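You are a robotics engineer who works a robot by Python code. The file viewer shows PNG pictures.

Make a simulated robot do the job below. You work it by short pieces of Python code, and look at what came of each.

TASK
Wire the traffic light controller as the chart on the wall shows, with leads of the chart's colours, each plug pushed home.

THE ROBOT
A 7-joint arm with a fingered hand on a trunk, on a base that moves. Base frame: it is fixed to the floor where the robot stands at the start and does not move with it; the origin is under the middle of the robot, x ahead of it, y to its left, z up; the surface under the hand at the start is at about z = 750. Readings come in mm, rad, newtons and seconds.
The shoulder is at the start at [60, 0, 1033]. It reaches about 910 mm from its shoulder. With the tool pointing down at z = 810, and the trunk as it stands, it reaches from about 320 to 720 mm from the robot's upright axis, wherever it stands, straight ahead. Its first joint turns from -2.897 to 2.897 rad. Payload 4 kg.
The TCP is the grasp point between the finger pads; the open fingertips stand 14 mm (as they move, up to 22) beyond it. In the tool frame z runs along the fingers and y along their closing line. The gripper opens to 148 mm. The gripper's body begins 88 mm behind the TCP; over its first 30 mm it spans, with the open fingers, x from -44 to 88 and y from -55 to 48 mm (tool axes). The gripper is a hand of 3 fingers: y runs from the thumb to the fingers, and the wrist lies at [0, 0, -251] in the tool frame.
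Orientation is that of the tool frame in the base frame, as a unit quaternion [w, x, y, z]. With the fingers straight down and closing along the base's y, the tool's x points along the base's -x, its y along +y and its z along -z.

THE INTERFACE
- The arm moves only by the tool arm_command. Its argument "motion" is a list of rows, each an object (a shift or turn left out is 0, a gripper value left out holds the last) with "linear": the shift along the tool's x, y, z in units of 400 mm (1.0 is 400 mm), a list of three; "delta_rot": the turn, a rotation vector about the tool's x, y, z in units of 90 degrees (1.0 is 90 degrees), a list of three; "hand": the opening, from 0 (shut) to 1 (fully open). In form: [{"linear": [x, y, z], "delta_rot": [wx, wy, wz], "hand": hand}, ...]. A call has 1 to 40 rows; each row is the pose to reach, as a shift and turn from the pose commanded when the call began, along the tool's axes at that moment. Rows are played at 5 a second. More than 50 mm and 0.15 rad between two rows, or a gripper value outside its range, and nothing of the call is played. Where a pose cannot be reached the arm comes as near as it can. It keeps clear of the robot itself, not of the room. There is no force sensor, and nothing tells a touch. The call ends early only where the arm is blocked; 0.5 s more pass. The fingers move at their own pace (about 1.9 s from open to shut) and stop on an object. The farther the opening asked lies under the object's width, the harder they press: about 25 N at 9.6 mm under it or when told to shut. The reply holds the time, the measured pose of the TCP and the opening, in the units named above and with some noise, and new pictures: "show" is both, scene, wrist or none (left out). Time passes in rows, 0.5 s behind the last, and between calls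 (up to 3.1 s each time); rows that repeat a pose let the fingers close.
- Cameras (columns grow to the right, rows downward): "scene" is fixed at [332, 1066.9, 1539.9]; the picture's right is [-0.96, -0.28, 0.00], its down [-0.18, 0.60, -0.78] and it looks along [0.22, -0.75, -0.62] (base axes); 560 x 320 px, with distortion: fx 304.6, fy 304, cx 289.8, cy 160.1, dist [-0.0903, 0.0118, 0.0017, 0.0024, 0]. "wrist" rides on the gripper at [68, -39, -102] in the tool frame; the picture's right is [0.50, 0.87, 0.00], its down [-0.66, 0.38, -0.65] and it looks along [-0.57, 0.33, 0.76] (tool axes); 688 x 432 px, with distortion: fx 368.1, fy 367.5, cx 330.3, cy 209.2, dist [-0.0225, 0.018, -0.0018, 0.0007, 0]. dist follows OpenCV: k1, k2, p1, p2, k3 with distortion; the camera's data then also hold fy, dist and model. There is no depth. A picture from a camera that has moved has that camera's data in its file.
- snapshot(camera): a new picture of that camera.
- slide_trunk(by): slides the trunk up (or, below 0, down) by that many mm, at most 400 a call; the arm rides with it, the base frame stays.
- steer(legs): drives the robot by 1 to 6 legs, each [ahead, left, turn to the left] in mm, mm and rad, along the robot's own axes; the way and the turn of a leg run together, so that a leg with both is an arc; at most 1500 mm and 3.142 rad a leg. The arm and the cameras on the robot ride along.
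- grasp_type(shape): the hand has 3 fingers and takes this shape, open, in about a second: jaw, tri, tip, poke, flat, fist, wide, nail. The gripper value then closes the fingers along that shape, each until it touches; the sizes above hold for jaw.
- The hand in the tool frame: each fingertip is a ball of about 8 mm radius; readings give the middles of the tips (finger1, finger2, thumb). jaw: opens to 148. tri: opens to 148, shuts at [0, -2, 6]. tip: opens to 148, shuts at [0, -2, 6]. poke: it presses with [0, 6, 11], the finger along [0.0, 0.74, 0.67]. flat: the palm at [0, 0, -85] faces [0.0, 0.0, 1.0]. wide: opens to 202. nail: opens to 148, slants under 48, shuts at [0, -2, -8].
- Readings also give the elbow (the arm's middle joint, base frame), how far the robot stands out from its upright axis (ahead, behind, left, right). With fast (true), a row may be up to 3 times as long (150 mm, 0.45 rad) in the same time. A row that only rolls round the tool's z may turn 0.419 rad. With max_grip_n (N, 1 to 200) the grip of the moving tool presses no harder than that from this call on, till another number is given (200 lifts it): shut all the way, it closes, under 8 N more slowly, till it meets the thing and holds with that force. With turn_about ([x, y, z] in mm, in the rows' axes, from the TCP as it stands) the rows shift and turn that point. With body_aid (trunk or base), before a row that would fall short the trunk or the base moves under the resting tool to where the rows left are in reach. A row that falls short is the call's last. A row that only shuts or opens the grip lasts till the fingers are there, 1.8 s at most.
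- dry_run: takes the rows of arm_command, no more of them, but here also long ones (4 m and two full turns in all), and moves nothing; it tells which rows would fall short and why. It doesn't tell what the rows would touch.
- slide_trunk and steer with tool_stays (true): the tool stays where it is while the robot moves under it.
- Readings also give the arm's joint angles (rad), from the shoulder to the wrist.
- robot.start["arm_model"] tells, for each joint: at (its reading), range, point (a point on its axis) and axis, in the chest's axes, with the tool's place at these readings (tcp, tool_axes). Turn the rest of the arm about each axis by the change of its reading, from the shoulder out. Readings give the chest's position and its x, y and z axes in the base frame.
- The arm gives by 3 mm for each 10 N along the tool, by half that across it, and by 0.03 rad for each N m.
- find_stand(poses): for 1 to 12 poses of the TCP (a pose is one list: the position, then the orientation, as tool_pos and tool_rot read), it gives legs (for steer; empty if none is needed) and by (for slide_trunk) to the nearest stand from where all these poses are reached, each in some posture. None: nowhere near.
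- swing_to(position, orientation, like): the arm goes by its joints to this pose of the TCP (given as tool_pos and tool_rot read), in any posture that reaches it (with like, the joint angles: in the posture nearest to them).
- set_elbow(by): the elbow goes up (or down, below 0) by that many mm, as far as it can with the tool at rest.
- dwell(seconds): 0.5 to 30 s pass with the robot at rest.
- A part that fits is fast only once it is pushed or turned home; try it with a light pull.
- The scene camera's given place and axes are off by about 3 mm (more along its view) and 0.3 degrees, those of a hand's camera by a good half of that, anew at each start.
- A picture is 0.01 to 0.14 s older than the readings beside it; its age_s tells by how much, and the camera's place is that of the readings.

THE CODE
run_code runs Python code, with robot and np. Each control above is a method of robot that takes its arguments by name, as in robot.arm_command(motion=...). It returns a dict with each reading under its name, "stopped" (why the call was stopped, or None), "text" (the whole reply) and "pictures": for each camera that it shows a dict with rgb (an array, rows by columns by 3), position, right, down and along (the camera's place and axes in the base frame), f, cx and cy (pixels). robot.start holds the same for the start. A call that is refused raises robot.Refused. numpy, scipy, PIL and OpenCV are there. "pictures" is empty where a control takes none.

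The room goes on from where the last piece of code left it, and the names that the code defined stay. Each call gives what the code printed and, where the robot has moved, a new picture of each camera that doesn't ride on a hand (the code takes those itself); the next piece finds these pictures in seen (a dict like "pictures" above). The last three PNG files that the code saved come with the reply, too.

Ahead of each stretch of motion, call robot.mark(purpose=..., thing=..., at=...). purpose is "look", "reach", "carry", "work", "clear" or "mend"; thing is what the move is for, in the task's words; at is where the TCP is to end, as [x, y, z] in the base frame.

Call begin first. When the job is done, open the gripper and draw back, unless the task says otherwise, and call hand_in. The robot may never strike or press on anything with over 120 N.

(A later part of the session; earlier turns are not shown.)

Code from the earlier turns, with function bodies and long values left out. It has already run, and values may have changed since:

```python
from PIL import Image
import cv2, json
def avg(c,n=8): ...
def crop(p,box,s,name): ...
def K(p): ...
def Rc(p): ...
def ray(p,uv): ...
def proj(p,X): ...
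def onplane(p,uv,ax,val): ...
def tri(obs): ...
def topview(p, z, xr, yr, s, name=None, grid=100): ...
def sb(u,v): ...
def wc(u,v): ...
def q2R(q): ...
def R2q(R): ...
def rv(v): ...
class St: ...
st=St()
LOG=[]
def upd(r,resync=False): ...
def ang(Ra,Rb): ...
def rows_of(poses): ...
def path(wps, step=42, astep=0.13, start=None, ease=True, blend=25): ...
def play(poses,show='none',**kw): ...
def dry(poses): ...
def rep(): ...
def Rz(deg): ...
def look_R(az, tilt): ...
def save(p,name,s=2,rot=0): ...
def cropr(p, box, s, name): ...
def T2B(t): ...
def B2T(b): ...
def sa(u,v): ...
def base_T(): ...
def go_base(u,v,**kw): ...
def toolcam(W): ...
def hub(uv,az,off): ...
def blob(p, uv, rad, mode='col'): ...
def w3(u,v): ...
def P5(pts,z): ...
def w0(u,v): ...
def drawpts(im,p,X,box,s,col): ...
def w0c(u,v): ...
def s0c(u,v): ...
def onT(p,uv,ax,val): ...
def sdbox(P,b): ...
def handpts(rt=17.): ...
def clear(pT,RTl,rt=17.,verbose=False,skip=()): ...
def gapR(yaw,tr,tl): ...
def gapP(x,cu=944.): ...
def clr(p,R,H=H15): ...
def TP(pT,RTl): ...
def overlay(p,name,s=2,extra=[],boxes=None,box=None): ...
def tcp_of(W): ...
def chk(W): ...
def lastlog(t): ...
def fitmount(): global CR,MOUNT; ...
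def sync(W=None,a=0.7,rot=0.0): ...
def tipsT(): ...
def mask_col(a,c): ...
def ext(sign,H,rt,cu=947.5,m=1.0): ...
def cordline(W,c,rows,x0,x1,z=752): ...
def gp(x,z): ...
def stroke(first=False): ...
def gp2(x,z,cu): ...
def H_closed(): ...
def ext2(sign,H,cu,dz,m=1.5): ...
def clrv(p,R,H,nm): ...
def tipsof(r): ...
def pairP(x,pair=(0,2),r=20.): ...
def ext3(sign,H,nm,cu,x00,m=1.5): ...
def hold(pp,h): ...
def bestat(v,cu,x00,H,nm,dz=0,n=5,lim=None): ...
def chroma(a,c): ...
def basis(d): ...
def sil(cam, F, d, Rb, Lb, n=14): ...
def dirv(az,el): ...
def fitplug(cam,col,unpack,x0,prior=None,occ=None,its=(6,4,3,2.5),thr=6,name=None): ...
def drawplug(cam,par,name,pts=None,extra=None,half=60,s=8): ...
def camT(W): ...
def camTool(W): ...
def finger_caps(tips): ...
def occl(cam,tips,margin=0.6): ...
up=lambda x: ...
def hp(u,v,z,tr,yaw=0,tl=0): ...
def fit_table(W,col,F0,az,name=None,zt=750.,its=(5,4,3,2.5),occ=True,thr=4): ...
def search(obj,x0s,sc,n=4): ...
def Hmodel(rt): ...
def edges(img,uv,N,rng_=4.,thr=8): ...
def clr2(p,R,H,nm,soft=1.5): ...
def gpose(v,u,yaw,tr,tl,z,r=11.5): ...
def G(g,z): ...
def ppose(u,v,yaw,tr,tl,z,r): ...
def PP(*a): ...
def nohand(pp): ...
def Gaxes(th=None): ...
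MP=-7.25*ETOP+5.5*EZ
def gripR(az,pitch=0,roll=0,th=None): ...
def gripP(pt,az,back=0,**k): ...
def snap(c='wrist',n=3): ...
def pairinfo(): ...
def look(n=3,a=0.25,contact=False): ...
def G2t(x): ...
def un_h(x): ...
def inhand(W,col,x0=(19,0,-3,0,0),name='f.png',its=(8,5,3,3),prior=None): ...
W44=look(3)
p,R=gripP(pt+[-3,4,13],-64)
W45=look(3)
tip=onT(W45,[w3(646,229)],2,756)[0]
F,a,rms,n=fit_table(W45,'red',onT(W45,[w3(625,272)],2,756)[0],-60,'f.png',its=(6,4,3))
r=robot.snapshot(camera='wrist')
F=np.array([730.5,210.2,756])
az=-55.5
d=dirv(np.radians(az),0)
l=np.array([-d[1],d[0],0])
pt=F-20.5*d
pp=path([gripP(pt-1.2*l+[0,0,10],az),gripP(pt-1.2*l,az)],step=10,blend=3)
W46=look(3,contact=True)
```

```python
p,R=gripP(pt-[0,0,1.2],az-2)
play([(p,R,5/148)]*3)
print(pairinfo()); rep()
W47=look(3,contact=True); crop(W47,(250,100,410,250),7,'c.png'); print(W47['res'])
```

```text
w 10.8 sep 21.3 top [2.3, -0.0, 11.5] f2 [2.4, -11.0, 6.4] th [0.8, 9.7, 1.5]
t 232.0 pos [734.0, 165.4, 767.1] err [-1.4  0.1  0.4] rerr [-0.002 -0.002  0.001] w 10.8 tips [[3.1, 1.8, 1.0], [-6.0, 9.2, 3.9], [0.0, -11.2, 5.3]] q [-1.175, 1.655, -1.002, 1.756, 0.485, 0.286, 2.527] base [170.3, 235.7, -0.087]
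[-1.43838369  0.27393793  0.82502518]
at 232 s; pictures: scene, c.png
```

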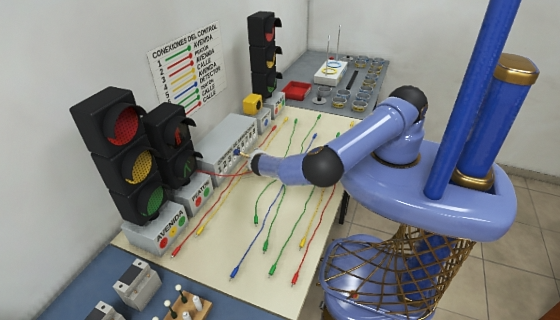

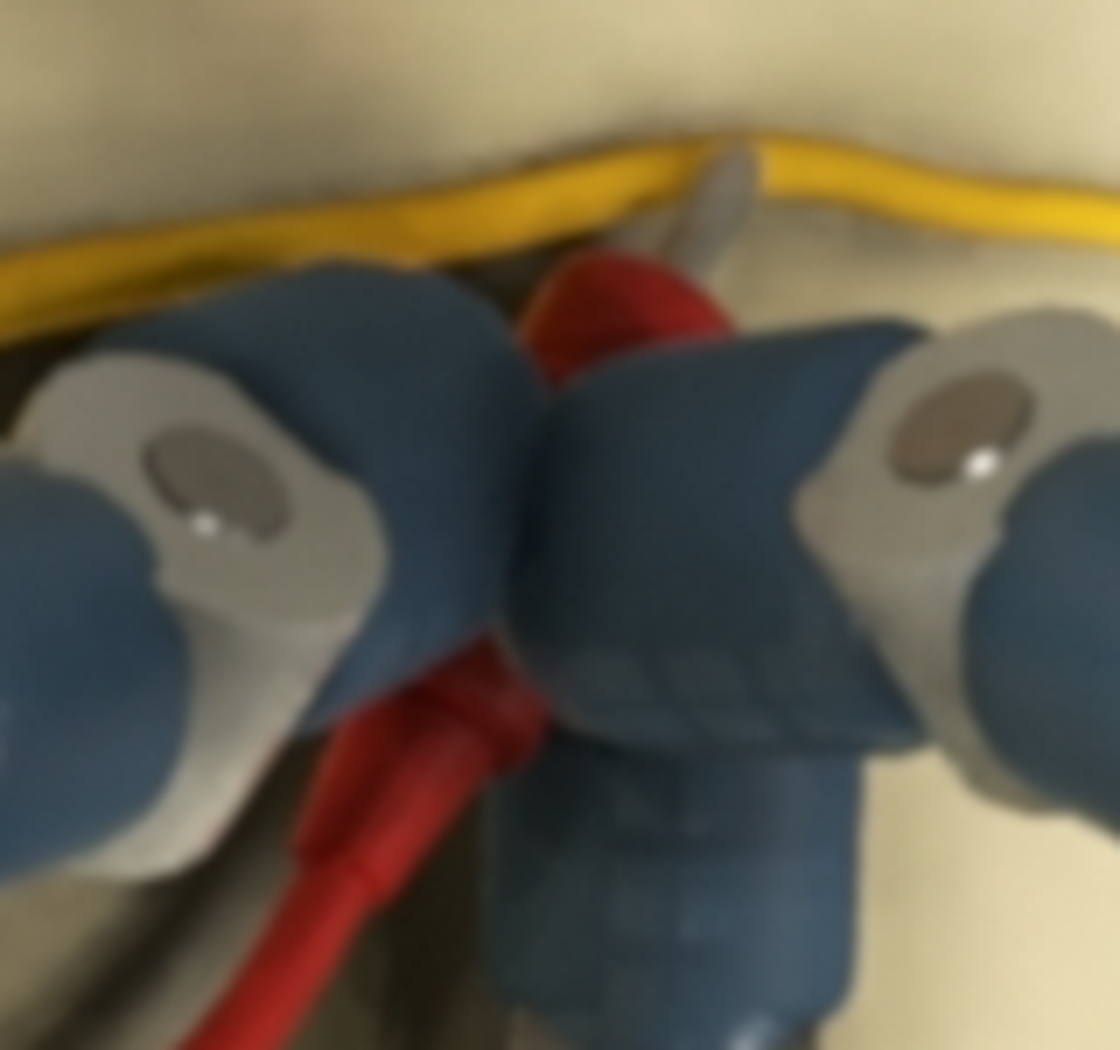

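```python
r=robot.dwell(seconds=0.5); upd(r); print(pairinfo()); rep()
W48=look(3,contact=True); crop(W48,(250,100,410,250),7,'c.png'); print(W48['res'])
A=Gaxes()
for i,q in enumerate(LOG[-75:]):
    t=np.array(q['fingertips']); g=(t-MP)@A
    if q['time_s']>150: print(q['time_s'],q['grip_width'],np.linalg.norm(t[1]-t[2]).round(1),g.round(1).tolist(),B2T(np.array(q['tool_pos'])+q2R(q['tool_rot'])@MP).round(1))
```

```text
w 10.6 sep 20.2 top [2.3, -0.0, 11.5] f2 [2.4, -11.0, 6.4] th [0.6, 8.6, 2.0]
t 232.6 pos [734.0, 165.5, 767.2] err [-1.4  0.2  0.5] rerr [-0.002 -0.002  0.001] w 10.6 tips [[3.1, 1.8, 1.0], [-6.0, 9.2, 3.9], [-0.2, -10.1, 4.9]] q [-1.175, 1.656, -1.002, 1.754, 0.485, 0.286, 2.527] base [170.3, 235.7, -0.087]
[-1.40795109  0.2726364   0.93567189]
153.6 147.5 142.6 [[50.1, 0.7, 73.2], [-18.4, -71.1, -28.0], [-17.7, 71.5, -28.2]] [ 929.5  252.5 1026.4]
158.0 37.7 50.1 [[17.7, -0.2, 25.8], [-4.0, -24.9, -7.3], [-3.5, 25.2, -6.6]] [938.1  69.5 891.9]
161.1 0.2 9.9 [[7.8, -0.4, 10.7], [1.8, -4.8, 4.3], [2.1, 5.1, 3.0]] [939.9  70.6 769. ]
163.5 0.2 10.8 [[7.8, -0.4, 10.7], [3.6, -5.7, 3.2], [2.1, 5.1, 3.0]] [932.2  38.  766.7]
165.4 0.2 10.8 [[7.8, -0.4, 10.7], [3.6, -5.7, 3.2], [2.1, 5.1, 3.0]] [935.2  37.1 834.2]
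168.4 7.3 19.4 [[11.4, -1.3, 15.9], [1.6, -10.6, 1.8], [0.9, 8.8, 1.3]] [944.   74.  766.4]
170.9 8.4 16.6 [[10.1, -0.9, 13.9], [1.0, -6.8, 3.2], [0.7, 9.7, 1.8]] [938.   42.4 762.9]
172.9 7.1 18.3 [[11.4, 1.3, 15.3], [1.2, -9.8, 1.2], [1.2, 8.5, 1.4]] [934.9  37.2 827.6]
174.7 22.7 31.9 [[15.4, 0.8, 21.2], [-1.2, -16.0, -2.4], [-0.6, 15.9, -2.3]] [934.8  44.5 761. ]
176.2 9.8 16.2 [[11.8, -0.5, 16.8], [-0.2, -6.7, 2.3], [0.4, 9.4, 1.9]] [933.9  44.8 761.4]
177.4 8.8 17.7 [[11.4, 1.6, 16.4], [1.7, -8.2, 2.7], [0.4, 9.4, 1.9]] [931.6  33.5 762.7]
178.9 24.9 33.9 [[15.7, -0.2, 22.4], [-1.4, -15.4, -1.9], [-1.6, 18.4, -3.4]] [934.1  31.8 761.7]
180.0 22.2 34.1 [[15.4, -0.1, 21.0], [-2.6, -16.1, -2.4], [-0.1, 17.9, -3.4]] [934.4  34.1 760.3]
181.1 14.7 18.6 [[11.8, -1.1, 18.2], [-1.6, -7.2, 3.5], [-0.7, 11.1, 0.6]] [934.2  35.3 759.6]
182.2 12.5 22.2 [[12.2, 0.3, 18.5], [-0.2, -10.5, 2.4], [0.3, 11.6, 0.0]] [933.6  36.3 775.3]
187.6 13.1 19.0 [[11.3, 0.6, 16.8], [0.6, -9.0, 1.2], [-0.1, 10.0, 0.8]] [ 808.1  233.1 1200.7]
192.2 0.5 10.9 [[9.2, -0.3, 10.9], [3.2, -6.0, 2.7], [2.3, 4.8, 3.7]] [683.2 167.5 761.3]
193.4 19.1 31.1 [[13.6, -0.2, 19.5], [-0.6, -15.4, -2.1], [-0.6, 15.7, -1.9]] [672.  171.6 864. ]
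195.4 19.1 31.1 [[13.6, -0.2, 19.5], [-0.6, -15.4, -2.1], [-0.6, 15.7, -1.9]] [538.8 272.  864.8]
200.2 19.2 31.1 [[13.6, -0.2, 19.5], [-0.6, -15.4, -2.1], [-0.6, 15.7, -1.9]] [656.2 224.9 793.9]
201.3 19.2 31.1 [[13.6, -0.2, 19.5], [-0.6, -15.4, -2.1], [-0.6, 15.7, -1.9]] [657.5 183.6 773.6]
202.7 19.8 30.0 [[13.6, -0.2, 19.5], [-0.6, -15.4, -2.1], [-1.3, 14.5, -1.3]] [660.5 179.2 759.2]
203.9 8.9 22.7 [[5.8, 0.9, 11.2], [0.4, -12.0, 2.2], [0.2, 10.7, 0.8]] [658.6 179.9 758.1]
204.8 7.4 23.5 [[5.8, 0.9, 11.2], [1.6, -12.7, 2.0], [0.2, 10.7, 0.8]] [658.5 180.1 758.2]
205.8 7.4 23.5 [[4.9, 0.6, 10.8], [1.6, -12.7, 2.0], [0.2, 10.7, 0.8]] [658.4 180.1 758.3]
207.8 7.3 23.1 [[4.9, 0.6, 10.8], [0.6, -12.5, 1.3], [1.1, 10.6, 1.0]] [664.9 193.8 819.3]
212.3 4.9 18.6 [[10.1, 0.7, 14.7], [1.5, -8.6, 1.4], [1.6, 10.0, 1.5]] [ 801.9  317.9 1417.3]
215.9 19.8 31.1 [[14.4, -0.1, 21.3], [-0.6, -15.8, -1.7], [-1.1, 15.3, -1.0]] [ 894.   425.8 1175.6]
219.2 20.9 32.1 [[14.4, -0.1, 21.3], [-0.6, -15.8, -1.7], [-1.0, 16.3, -2.6]] [698.9 268.5 793.4]
221.9 21.0 29.0 [[14.4, -0.1, 21.3], [-1.3, -16.1, -2.0], [-1.2, 12.8, 0.4]] [712.9 231.2 762.3]
222.6 8.8 23.8 [[11.3, 0.4, 13.8], [-1.3, -16.1, -2.0], [1.4, 7.0, 3.1]] [714.1 231.1 760. ]
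225.2 21.5 32.0 [[14.8, 0.1, 20.4], [-0.2, -15.5, -1.6], [-1.1, 16.5, -1.4]] [710.2 237.4 785.6]
226.4 21.0 32.0 [[14.8, 0.1, 20.4], [-0.8, -15.5, 0.8], [-1.1, 16.5, -1.4]] [720.1 227.3 764.2]
227.5 7.1 25.1 [[8.4, 0.5, 9.1], [2.4, -12.2, 1.8], [0.5, 12.6, -1.2]] [721.4 226.  761.7]
228.7 0.2 11.5 [[6.3, -0.5, 9.2], [2.0, -5.0, 2.1], [1.4, 6.4, 3.6]] [719.2 226.2 787.6]
229.4 14.8 23.3 [[10.6, 0.7, 17.1], [-0.2, -10.6, -0.2], [-0.1, 12.8, -0.5]] [717.  231.2 774.8]
230.7 21.8 31.1 [[15.0, 0.0, 20.9], [-0.5, -16.3, -0.9], [-1.6, 14.8, -0.3]] [719.6 227.2 759.6]
232.0 10.8 21.3 [[2.3, -0.0, 11.5], [2.4, -11.0, 6.4], [0.8, 9.7, 1.5]] [717.5 227.  758. ]
232.6 10.6 20.2 [[2.3, -0.0, 11.5], [2.4, -11.0, 6.4], [0.6, 8.6, 2.0]] [717.5 227.1 758.1]
at 233 s; pictures: scene, c.png
```

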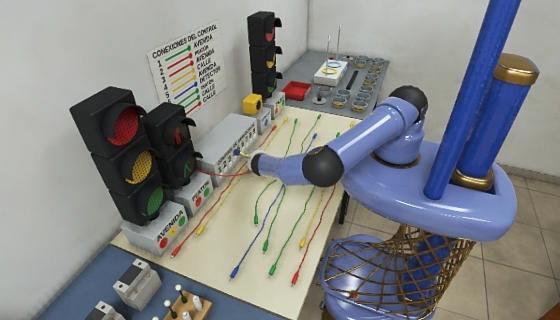

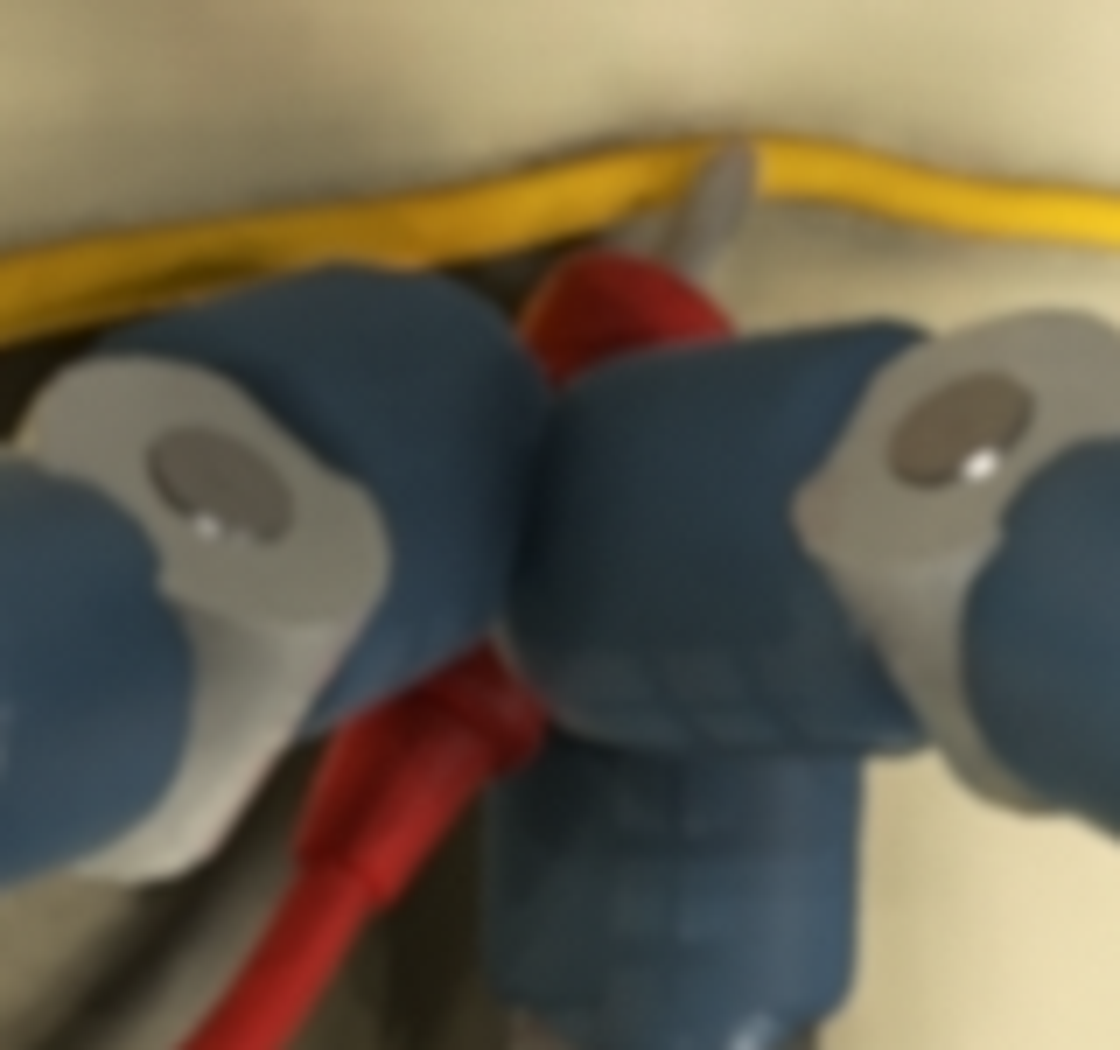

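```python
for i,q in enumerate(LOG):
    t=np.array(q['fingertips'])
    if q['time_s']<153: print(i,q['time_s'],q['grip_width'],t.tolist(), q.get('grasp_type',q.get('shape','')))
print(LOG[-1]['text'])
for k in range(39):
    W=globals()['W%d'%k]; print(k,W.get('tips'),end='; ')
```

```text
0 2.4 147.8 [[71.2, 41.5, 5.7], [-70.7, 41.0, 6.2], [-0.3, -81.4, 6.2]] jaw
1 4.6 147.8 [[71.2, 41.5, 5.7], [-70.7, 41.0, 6.2], [-0.3, -81.4, 6.2]] jaw
2 6.3 147.8 [[71.2, 41.5, 5.7], [-70.7, 41.0, 6.2], [-0.3, -81.4, 6.2]] jaw
3 7.9 147.8 [[71.2, 41.5, 5.7], [-70.7, 41.0, 6.2], [-0.3, -81.4, 6.2]] jaw
4 13.7 147.8 [[71.2, 41.5, 5.7], [-70.7, 41.0, 6.2], [-0.3, -81.4, 6.2]] jaw
5 14.6 147.8 [[71.2, 41.5, 5.7], [-70.7, 41.0, 6.2], [-0.3, -81.4, 6.2]] nail
6 17.6 23.2 [[15.9, 9.0, -9.1], [-16.2, 8.7, -9.0], [-0.1, -19.7, -9.1]] nail
7 18.5 142.1 [[12.8, 13.0, 15.2], [-15.5, 8.0, 14.6], [-0.9, 29.9, -8.4]] flat
8 23.7 0.1 [[13.0, 12.2, 15.6], [-14.6, 8.2, 15.1], [-0.8, 33.8, -10.7]] flat
9 24.6 147.6 [[68.6, 38.3, 6.9], [-69.0, 39.8, 8.4], [-0.1, -80.4, 6.5]] tip
10 27.5 14.5 [[9.9, 4.7, 4.5], [-10.2, 5.0, 5.4], [0.6, -14.3, 5.1]] tip
11 28.4 137.3 [[70.2, 40.1, 6.9], [-68.9, 40.4, 6.0], [0.0, -80.8, 5.9]] jaw
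12 31.5 18.6 [[13.7, 7.7, 5.1], [-14.3, 7.8, 6.0], [0.1, -17.2, 6.8]] jaw
13 36.2 19.2 [[15.6, 8.9, 6.2], [-15.9, 9.3, 5.5], [0.1, -17.2, 6.8]] jaw
14 40.6 12.8 [[13.2, 7.8, 5.5], [-13.1, 7.1, 5.9], [-0.7, -15.3, 7.1]] jaw
15 42.3 12.8 [[13.2, 7.8, 5.5], [-13.1, 7.1, 5.9], [-0.7, -15.3, 7.1]] jaw
16 44.0 12.8 [[13.2, 7.8, 5.5], [-13.1, 7.1, 5.9], [-0.7, -15.3, 7.1]] jaw
17 45.1 12.8 [[12.7, 8.8, 5.6], [-13.1, 7.1, 5.9], [-0.7, -15.3, 7.1]] jaw
18 45.8 0.2 [[7.3, 2.9, 6.9], [-8.5, 5.2, 6.8], [-0.4, -6.6, 7.5]] jaw
19 48.5 0.2 [[4.3, 3.2, 5.5], [-4.4, 3.4, 6.1], [0.2, -3.0, 6.6]] jaw
20 52.2 16.5 [[12.9, 8.2, 4.3], [-13.9, 7.8, 6.4], [0.2, -15.5, 5.6]] jaw
21 53.5 0.0 [[6.1, 2.8, 7.2], [-4.7, 3.0, 8.9], [0.2, -6.2, 8.3]] jaw
22 55.6 0.0 [[3.6, 3.2, 5.9], [-5.3, 2.8, 5.9], [-0.3, -4.0, 6.6]] jaw
23 59.3 14.5 [[12.7, 7.4, 5.8], [-12.9, 8.5, 5.1], [-0.2, -14.9, 5.9]] jaw
24 60.4 5.0 [[5.7, 2.5, 3.6], [-4.9, 1.4, 3.6], [0.0, -6.5, 4.1]] jaw
25 62.2 3.1 [[8.3, 5.7, 6.9], [-7.8, 5.0, 6.4], [0.4, -9.2, 5.7]] jaw
26 63.3 5.0 [[8.3, 5.7, 6.9], [-7.8, 5.0, 6.4], [0.4, -9.2, 5.7]] jaw
27 64.7 5.0 [[8.3, 5.7, 6.9], [-7.8, 5.0, 6.4], [0.4, -9.2, 5.7]] jaw
28 66.5 0.1 [[4.9, 2.8, 6.8], [-4.8, 3.4, 5.8], [-0.4, -4.6, 5.6]] jaw
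29 68.0 0.1 [[4.9, 2.8, 6.8], [-4.8, 3.4, 5.8], [-0.4, -4.6, 5.6]] jaw
30 68.8 0.1 [[4.9, 2.8, 6.8], [-4.8, 3.4, 5.8], [-0.4, -4.6, 5.6]] jaw
31 70.3 0.1 [[4.9, 2.8, 6.8], [-4.8, 3.4, 5.8], [-0.4, -4.6, 5.6]] jaw
32 71.9 0.1 [[4.9, 2.8, 6.8], [-4.8, 3.4, 5.8], [-0.4, -4.6, 5.6]] jaw
33 72.8 0.1 [[4.9, 2.8, 6.8], [-4.8, 3.4, 5.8], [-0.4, -4.6, 5.6]] jaw
34 74.3 0.1 [[4.9, 2.8, 6.8], [-4.8, 3.4, 5.8], [-0.4, -4.6, 5.6]] jaw
35 76.3 22.0 [[16.8, 9.2, 6.1], [-16.4, 10.1, 5.1], [0.2, -20.0, 6.6]] jaw
36 78.2 0.0 [[5.7, 2.6, 8.4], [-3.5, 3.8, 6.8], [0.2, -4.4, 6.9]] jaw
37 79.9 0.0 [[4.8, 3.7, 7.0], [-3.4, 3.7, 6.0], [0.4, -3.4, 6.2]] jaw
38 81.8 0.0 [[5.5, 3.1, 7.4], [-3.0, 3.4, 5.6], [-0.3, -3.4, 5.7]] jaw
39 87.3 0.0 [[5.8, 2.9, 6.9], [-2.8, 2.5, 4.8], [-0.5, -2.9, 4.8]] jaw
40 89.0 0.0 [[5.8, 2.9, 6.9], [-2.8, 2.5, 4.8], [-0.5, -2.9, 4.8]] jaw
41 90.9 0.0 [[5.8, 2.9, 6.9], [-2.8, 2.5, 4.8], [-0.5, -2.9, 4.8]] jaw
42 96.4 0.0 [[4.6, 3.0, 6.8], [-2.3, 4.8, 5.0], [-0.5, -2.9, 4.8]] jaw
43 97.7 0.0 [[6.6, 3.2, 8.0], [-4.1, 4.4, 7.0], [0.1, -3.1, 6.5]] jaw
44 99.7 0.0 [[5.9, 3.3, 6.8], [-4.7, 3.5, 5.8], [0.2, -3.9, 6.0]] jaw
45 105.2 0.0 [[6.2, 2.4, 7.3], [-3.2, 3.4, 4.3], [-0.3, -3.1, 5.2]] jaw
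46 106.3 0.0 [[5.9, 2.8, 6.5], [-3.8, 4.3, 5.9], [0.8, -3.5, 6.2]] jaw
47 108.4 0.0 [[6.6, 2.4, 6.7], [-3.8, 4.3, 5.9], [0.1, -4.2, 6.2]] jaw
48 110.1 0.0 [[6.6, 2.4, 6.7], [-2.6, 4.0, 4.3], [0.6, -3.3, 5.2]] jaw
49 111.9 0.0 [[6.6, 2.4, 6.7], [-2.6, 4.0, 4.3], [0.6, -3.3, 5.2]] jaw
50 115.8 24.0 [[17.8, 10.0, 5.9], [-17.3, 8.7, 5.1], [-0.5, -20.7, 5.4]] jaw
51 116.9 17.2 [[10.4, 5.7, 3.3], [-9.5, 6.3, 3.0], [0.6, -12.7, 4.1]] jaw
52 117.7 13.8 [[8.1, 5.1, 4.5], [-8.1, 6.2, 4.0], [-0.1, -12.3, 4.9]] jaw
53 118.6 11.5 [[7.2, 3.9, 3.1], [-7.9, 6.1, 3.7], [-0.1, -10.6, 4.6]] jaw
54 119.7 8.7 [[6.1, 3.9, 5.0], [-7.6, 5.0, 4.2], [0.1, -9.3, 4.2]] jaw
55 122.0 7.9 [[10.2, 6.0, 6.1], [-11.3, 6.0, 5.9], [0.1, -11.8, 5.2]] jaw
56 124.3 0.1 [[4.8, 4.1, 5.8], [-5.0, 3.6, 6.2], [0.0, -5.8, 6.2]] jaw
57 126.9 0.1 [[4.4, 3.2, 5.9], [-5.0, 3.6, 6.2], [0.0, -5.8, 6.2]] jaw
58 128.5 0.1 [[4.2, 2.9, 4.6], [-5.4, 2.7, 6.5], [0.0, -5.8, 6.2]] jaw
59 131.0 0.1 [[4.2, 2.9, 4.6], [-5.4, 2.7, 6.5], [0.0, -5.8, 6.2]] jaw
60 132.9 0.1 [[4.2, 2.9, 4.6], [-5.4, 2.7, 6.5], [0.0, -5.8, 6.2]] jaw
61 135.9 0.1 [[4.2, 2.9, 4.6], [-5.4, 2.7, 6.5], [0.0, -5.8, 6.2]] jaw
62 137.5 31.5 [[20.6, 11.9, 5.6], [-20.4, 11.3, 6.0], [0.1, -23.6, 6.1]] jaw
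63 138.8 16.0 [[13.2, 8.1, 5.7], [-10.2, 6.4, 5.0], [0.4, -14.6, 5.1]] jaw
64 139.8 15.0 [[14.2, 7.9, 5.5], [-11.0, 7.1, 5.4], [0.1, -14.3, 5.7]] jaw
65 141.3 16.1 [[13.2, 8.3, 5.3], [-11.0, 7.1, 5.4], [0.1, -14.0, 5.2]] jaw
66 146.1 15.8 [[12.5, 6.9, 4.9], [-11.0, 7.1, 5.4], [0.1, -14.0, 5.2]] jaw
67 149.0 0.0 [[6.5, 4.0, 6.2], [-5.2, 3.8, 6.9], [0.3, -6.1, 7.5]] jaw
time_s: 232.6
tool_pos: [734.0, 165.5, 767.2]
tool_rot: [0.339, 0.847, -0.246, 0.326]
grip_width: 10.6
shape: jaw
fingertips: [[3.1, 1.8, 1.0], [-6.0, 9.2, 3.9], [-0.2, -10.1, 4.9]]
joint angles: [-1.175, 1.656, -1.002, 1.754, 0.485, 0.286, 2.527]
elbow: [413.0, 509.0, 1080.0]
trunk travel left (down, up): [-563.0, 27.0]
robot x, y, heading: [170.3, 235.7, -0.087]
stands out: [611.0, 311.0, 369.0, 308.0]
chest position: [171.5, 236.6, 1126.0]
chest axes: [[0.996, -0.0888, 0.0002], [0.0888, 0.996, -0.0002], [-0.0001, 0.0002, 1.0]]
0 None; 1 None; 2 None; 3 None; 4 None; 5 None; 6 None; 7 None; 8 None; 9 None; 10 None; 11 None; 12 None; 13 None; 14 None; 15 None; 16 None; 17 None; 18 None; 19 None; 20 None; 21 None; 22 None; 23 None; 24 None; 25 None; 26 None; 27 None; 28 None; 29 None; 30 None; 31 None; 32 None; 33 None; 34 [[14.2, 8.4, 5.9], [-15.8, 8.7, 6.2], [-0.1, -18.2, 6.1]]; 35 [[14.2, 8.4, 5.9], [-15.8, 8.7, 6.2], [-0.1, -18.2, 6.1]]; 36 [[4.1, 1.7, 3.5], [-11.3, 7.9, 5.3], [0.3, -12.1, 5.9]]; 37 [[15.9, 9.3, 5.5], [-15.7, 9.2, 6.0], [0.1, -17.6, 5.2]]; 38 [[15.9, 9.3, 5.5], [-15.7, 9.2, 6.0], [-0.5, -19.1, 6.1]];
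at 233 s; pictures: none, as the robot has not moved
```

```python
ims=[]
for k in range(3,9):
    W=globals()['W%d'%k]; a=np.clip(W['rgb'],0,255).astype(np.uint8).copy(); cv2.putText(a,str(k),(10,30),0,1,(255,0,255),2); ims.append(a)
Image.fromarray(np.vstack([np.hstack(ims[0:2]),np.hstack(ims[2:4]),np.hstack(ims[4:6])])).save('m.png')
```

```text
at 233 s; pictures: m.png
```

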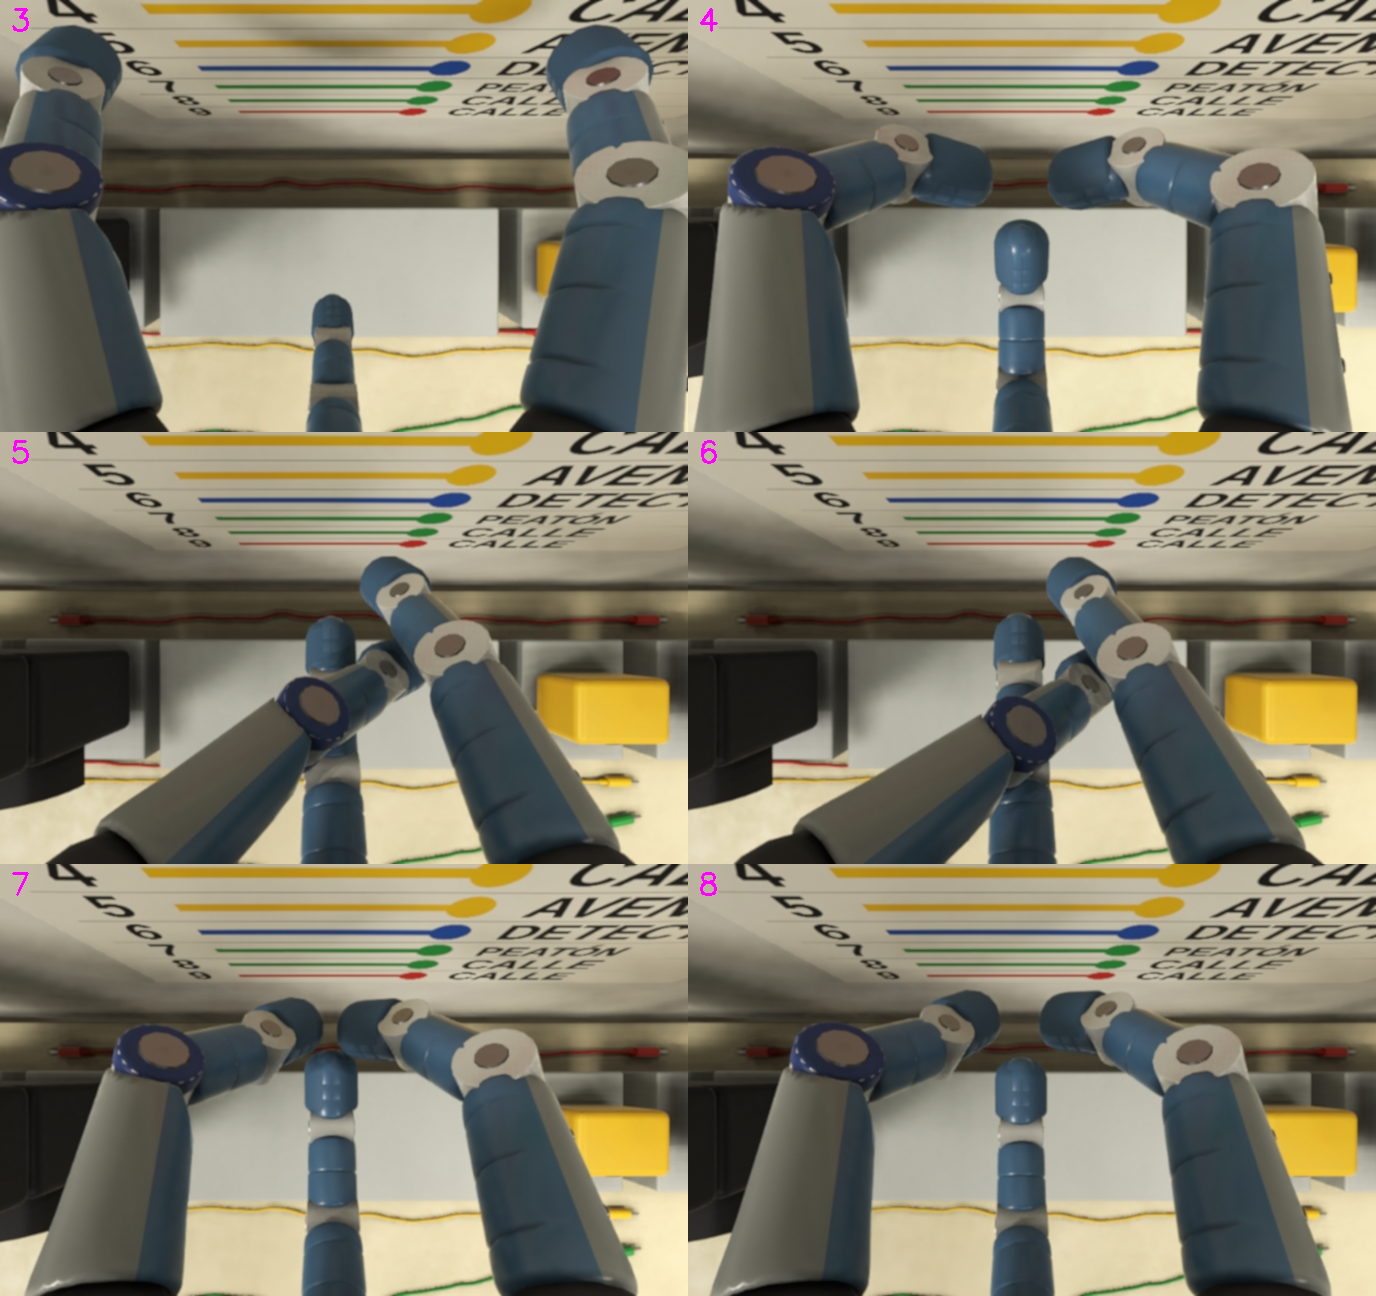

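```python
robot.mark(purpose='mend',thing='plug of the red lead',at=gripP(pt,az-2)[0].round().tolist())
p,R=gripP(pt+[0,0,0.7],az-2)
play([(p,R,18/148)]*3); print(st.r['time_s'],pairinfo())
W=look(3,contact=True); print(W['res']); x=inhand(W,'red',(20,0,-3,0,0),name='f0.png')
p,R=gripP(pt-[0,0,0.3],az-2)
play([(p,R,0.)]*2,max_grip_n=6); print(st.r['time_s'],pairinfo()); rep()
W49=look(3,contact=True); crop(W49,(250,100,410,250),7,'c.png'); print(W49['res'])
```

```text
233.6 w 17.2 sep 29.4 top [14.1, 0.3, 19.5] f2 [0.8, -15.9, -0.2] th [-0.4, 13.4, 0.3]
[ 0.23697269 -0.4053923   0.2431985 ]
in hand F [17.2  1.2 -0.3] az,el [-15.2 -20.9] rms 0.05 19
234.5 w 9.4 sep 25.1 top [8.6, 0.2, 11.3] f2 [0.9, -13.2, 0.6] th [-0.6, 11.9, -0.1]
t 234.5 pos [735.8, 165.0, 768.3] err [ 0.4 -0.3  0.7] rerr [-0.001 -0.004 -0.   ] w 9.4 tips [[6.1, 3.3, 6.3], [-12.0, 8.3, 5.9], [-0.7, -14.1, 5.0]] q [-1.173, 1.653, -1.004, 1.754, 0.485, 0.286, 2.524] base [170.3, 235.7, -0.087]
[ 0.32509712 -0.1910248   0.91781328]
at 234 s; pictures: scene, f0.png, c.png
```

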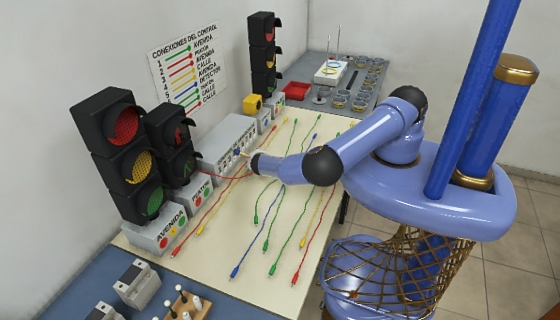

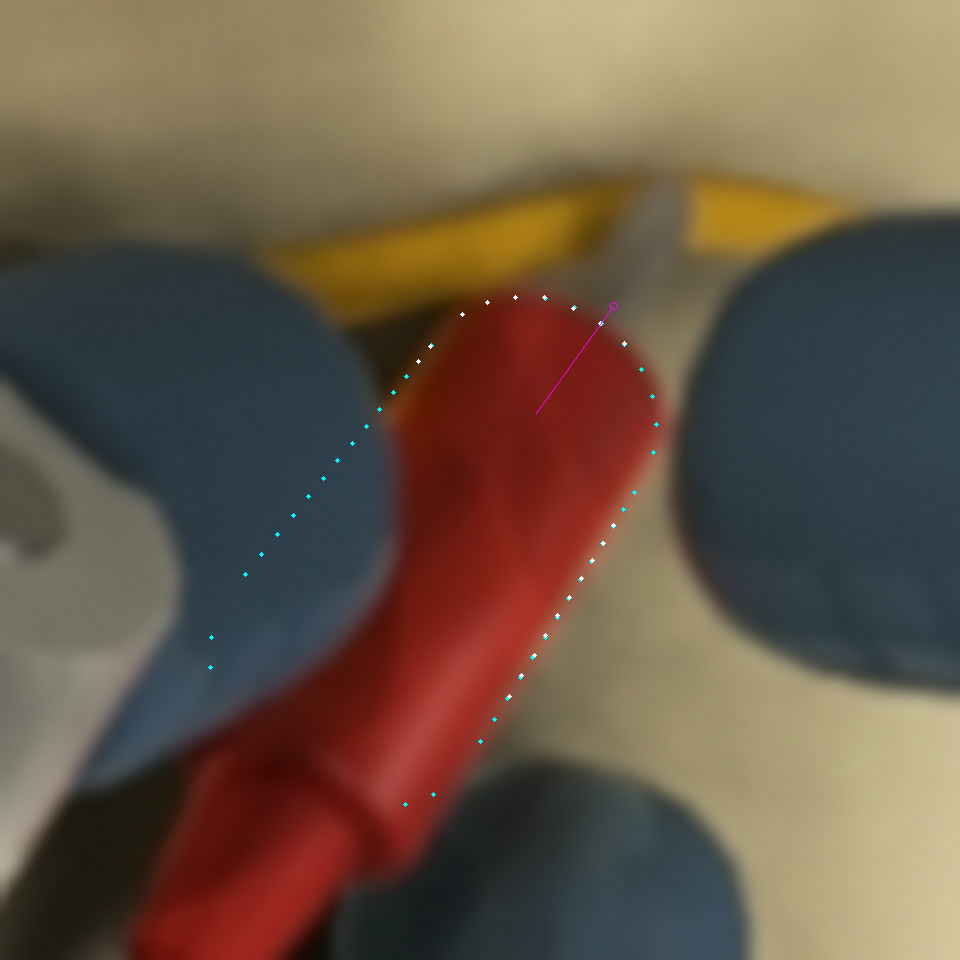

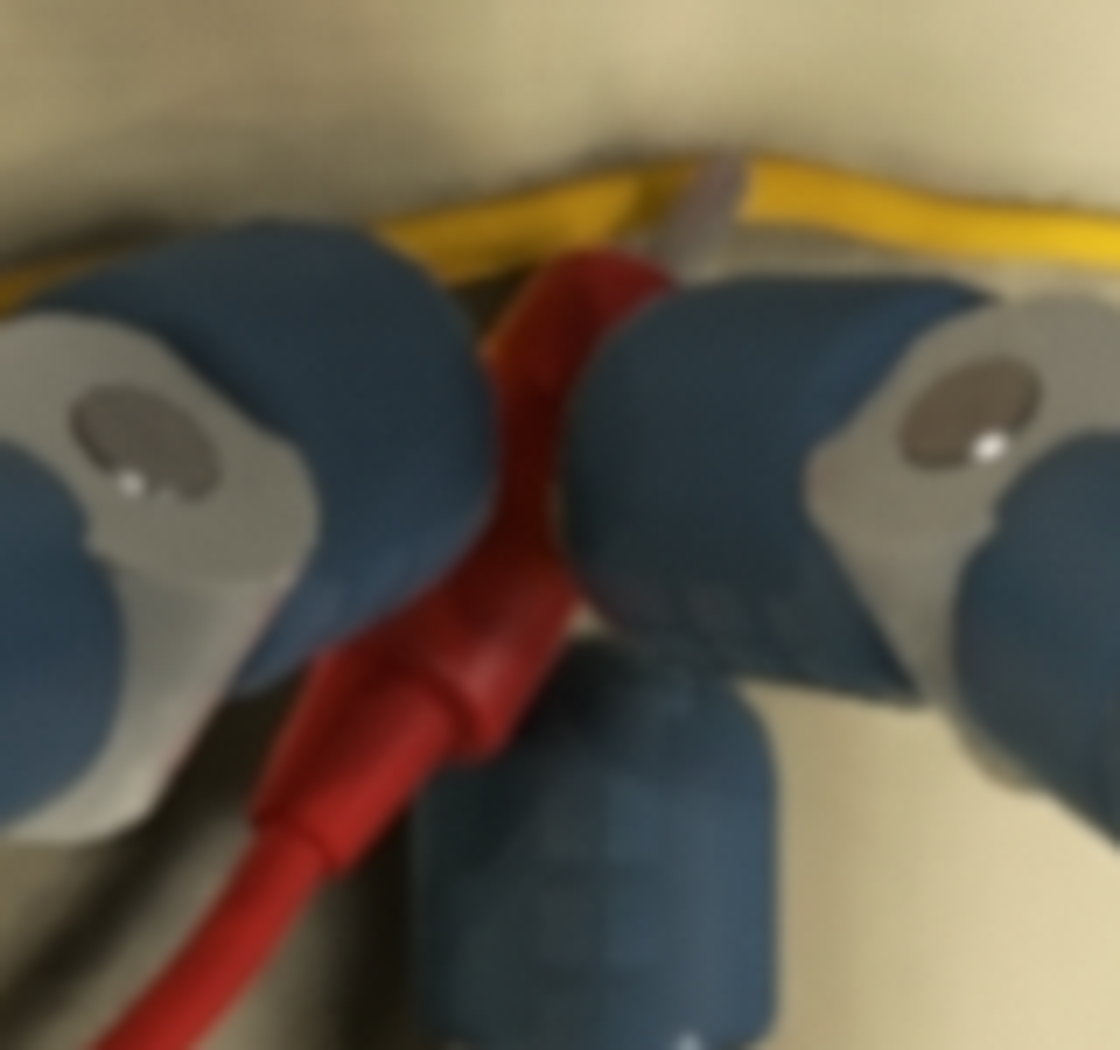

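```python
p,R=gripP(pt+[0,0,25],az-6)
robot.mark(purpose='carry',thing='red lead',at=p.round().tolist())
play(nohand(path([(p,R)],step=9)))
print(st.r['time_s'],pairinfo()); rep()
W50=look(3); save(W50,'w.png',2); crop(W50,(250,100,410,250),7,'c.png')
```

```text
235.9 w 8.0 sep 22.0 top [5.2, -0.4, 10.2] f2 [1.2, -10.9, 1.4] th [1.5, 11.1, 0.8]
t 235.9 pos [736.6, 165.9, 791.7] err [ 1.1  0.6 -1.2] rerr [-0.002 -0.     0.004] w 8.0 tips [[3.4, 2.4, 4.1], [-10.2, 6.7, 5.7], [0.6, -12.5, 6.3]] q [-1.168, 1.613, -1.044, 1.742, 0.476, 0.387, 2.522] base [170.3, 235.7, -0.087]
at 236 s; pictures: scene, w.png, c.png
```

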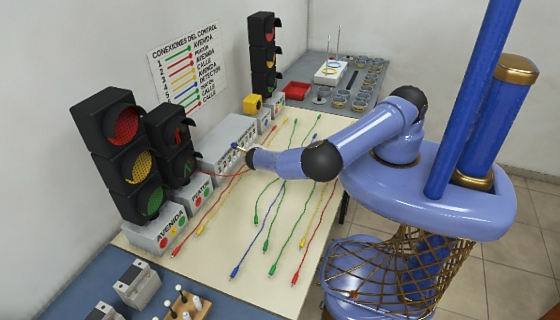

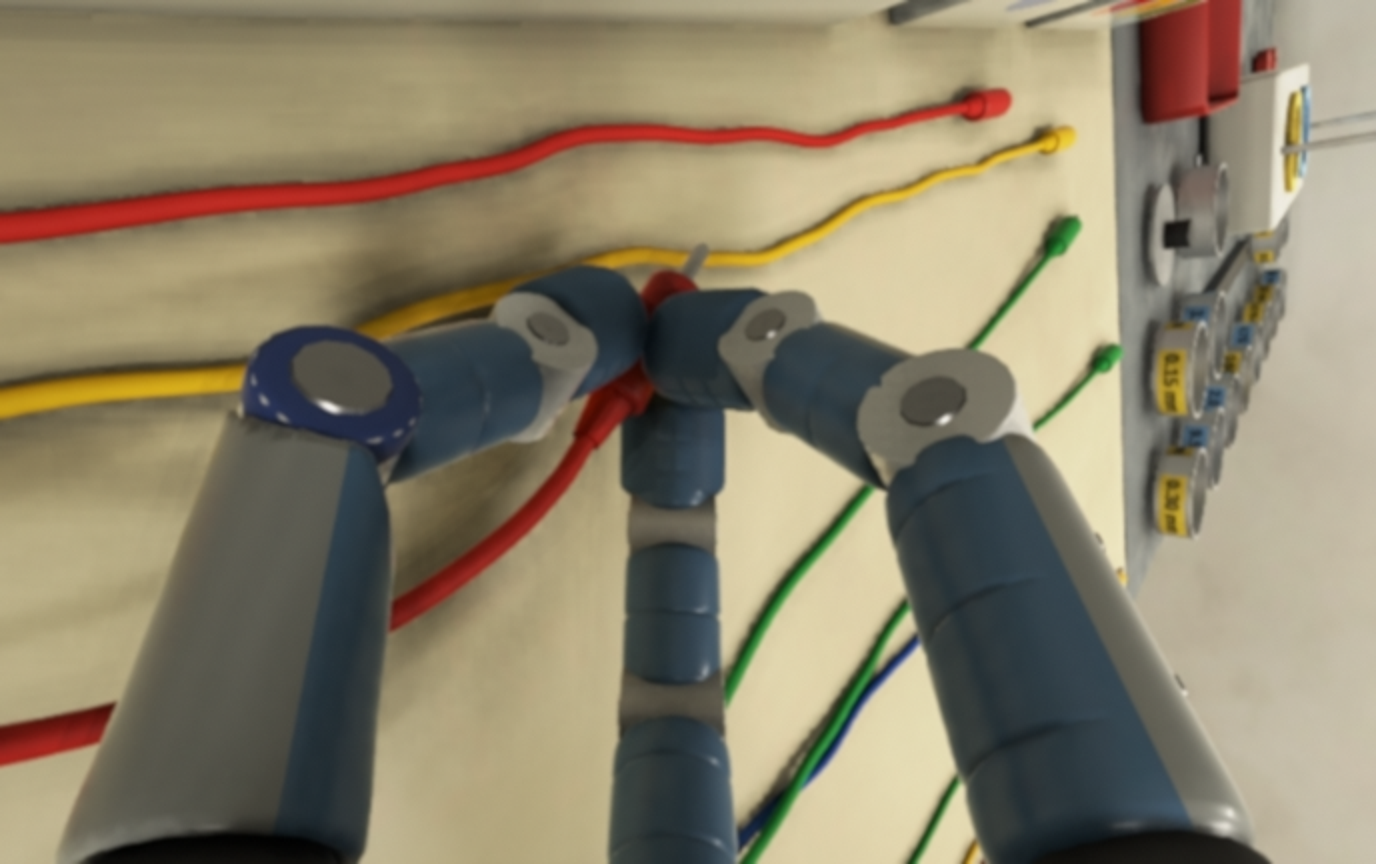

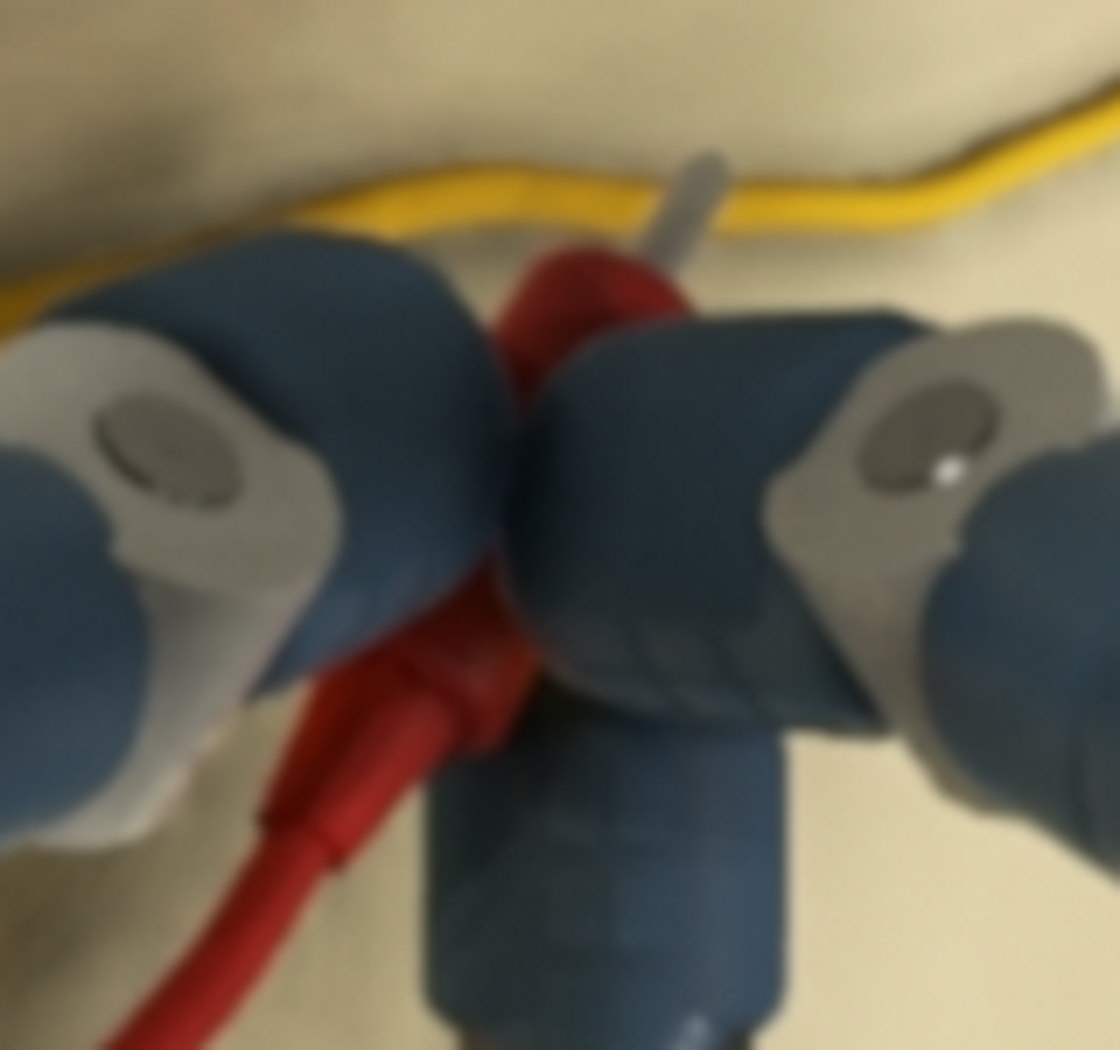

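```python
wp=[gripP([690,150,810],-80),gripP([660,70,825],-92)]
print(dry(path(wp+[gripP([600,-100,840],-100),gripP([540,-260,850],-105)])))
robot.mark(purpose='carry',thing='red lead, drawn out from behind the boxes',at=wp[-1][0].round().tolist())
play(nohand(path(wp,step=14,astep=0.05)))
print(st.r['time_s'],pairinfo()); rep()
W51=look(3); save(W51,'w.png',2)
S=avg('scene',8); crop(S,(130,100,330,240),6,'s.png')
```

```text
every row is in reach
fingertips at the last pose, as now bent (base frame): [[514.0, -310.0, 859.0], [505.0, -303.0, 851.0], [526.0, -310.0, 850.0]]
239.2 w 9.0 sep 22.8 top [5.7, -0.2, 10.3] f2 [0.3, -11.7, 1.0] th [-0.3, 11.1, 1.0]
t 239.2 pos [665.2, 13.4, 832.3] err [ 1.6 -0.5 -1.8] rerr [-0.003 -0.004  0.001] w 9.0 tips [[3.8, 2.4, 4.4], [-11.3, 7.0, 5.2], [-0.1, -12.9, 4.7]] q [-0.866, 1.576, -1.138, 1.735, 0.51, 0.641, 2.553] base [170.3, 235.7, -0.087]
at 239 s; pictures: scene, w.png, s.png
```

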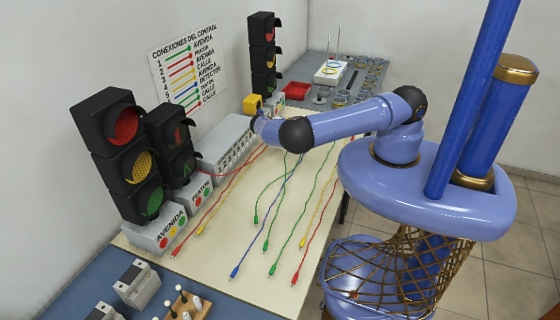

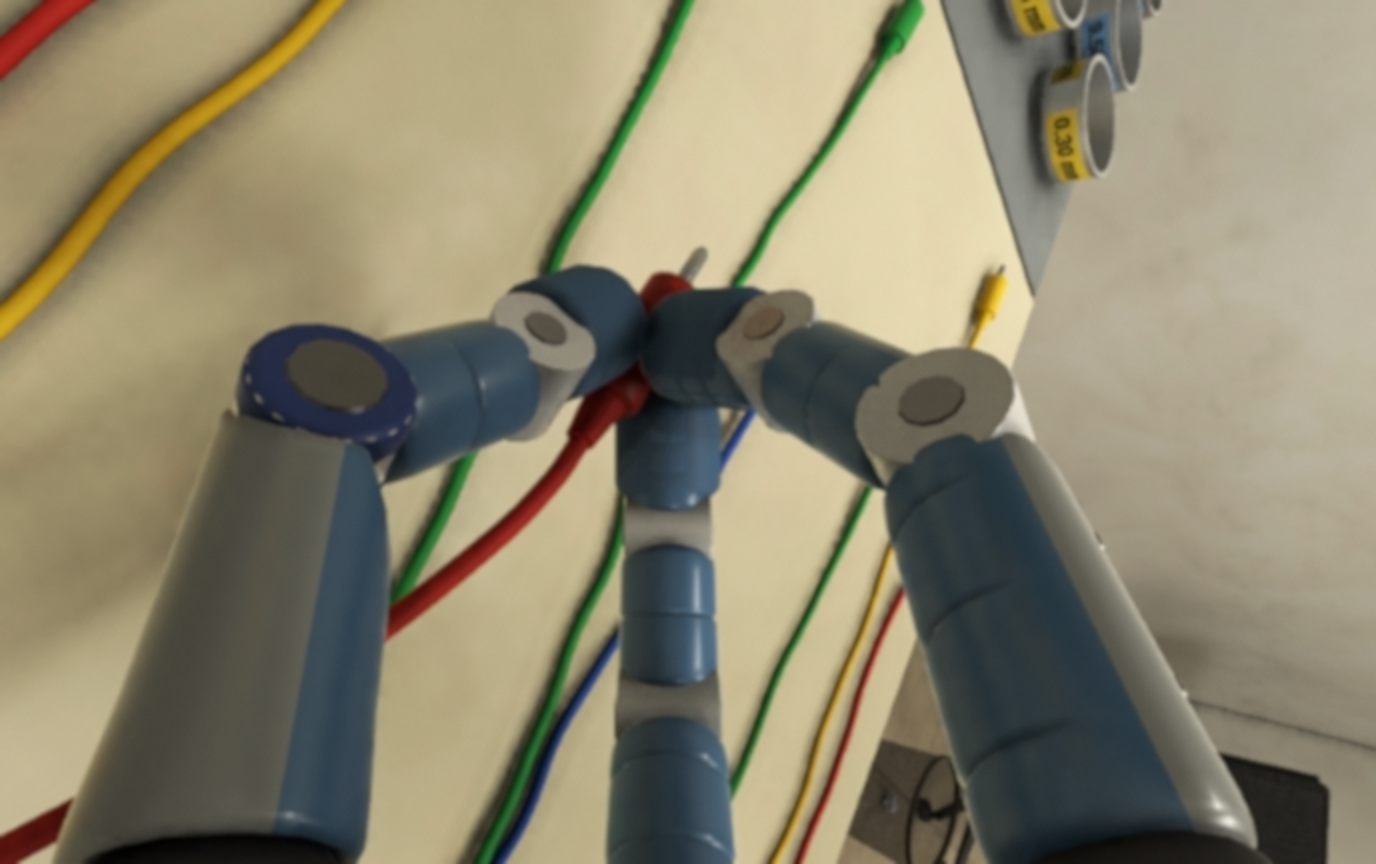

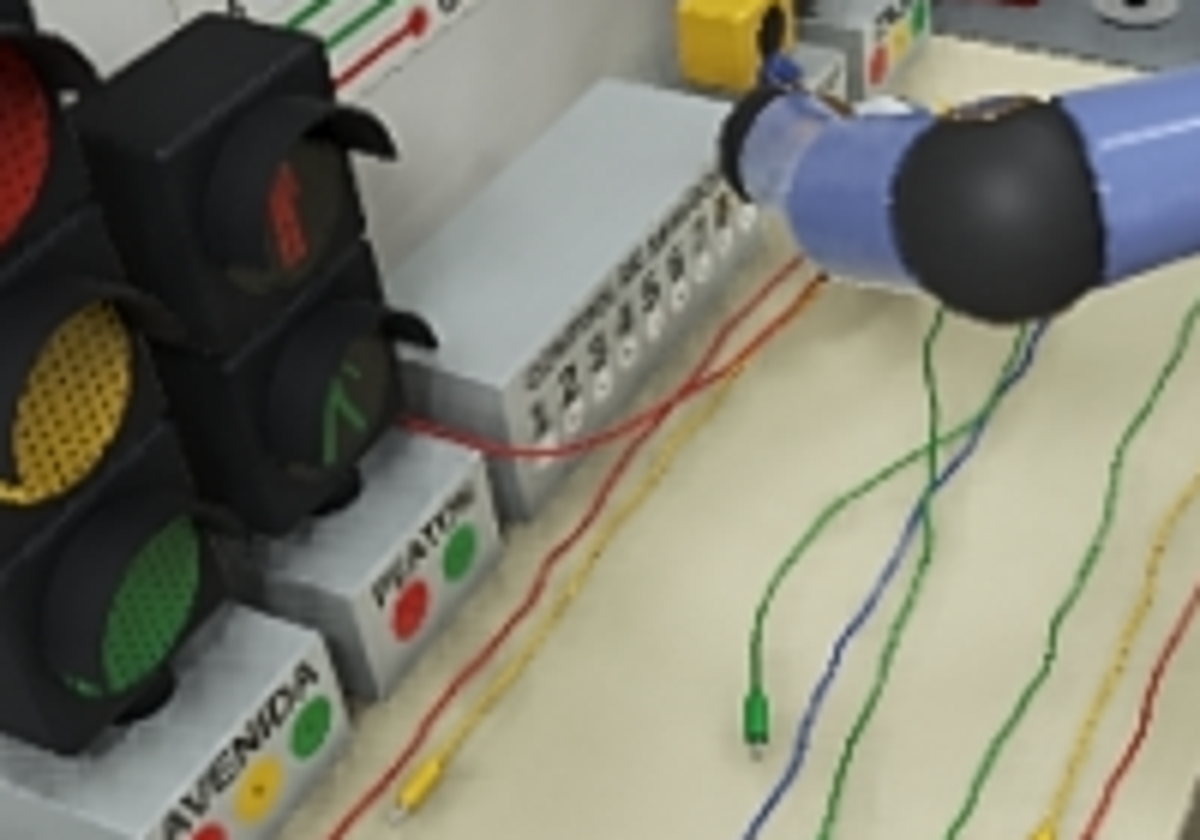

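```python
wp=[gripP([605,-70,835],-104)]
robot.mark(purpose='carry',thing='red lead, drawn out from behind the boxes',at=wp[-1][0].round().tolist())
play(nohand(path(wp,step=14,astep=0.05)))
print(st.r['time_s'],pairinfo()); rep()
W52=look(3); save(W52,'w.png',1.5)
S=avg('scene',8); crop(S,(130,100,330,240),6,'s.png')
```

```text
242.1 w 7.3 sep 23.8 top [5.7, -0.2, 10.3] f2 [0.8, -11.6, 1.6] th [0.7, 12.3, 0.6]
t 242.1 pos [598.2, -121.2, 843.0] err [ 1.2 -0.3 -1.1] rerr [ 0.002 -0.001  0.002] w 7.3 tips [[3.8, 2.4, 4.4], [-10.5, 7.3, 5.3], [0.6, -13.8, 5.8]] q [-0.545, 1.559, -1.152, 1.737, 0.529, 0.56, 2.45] base [170.3, 235.7, -0.087]
at 242 s; pictures: scene, w.png, s.png
```

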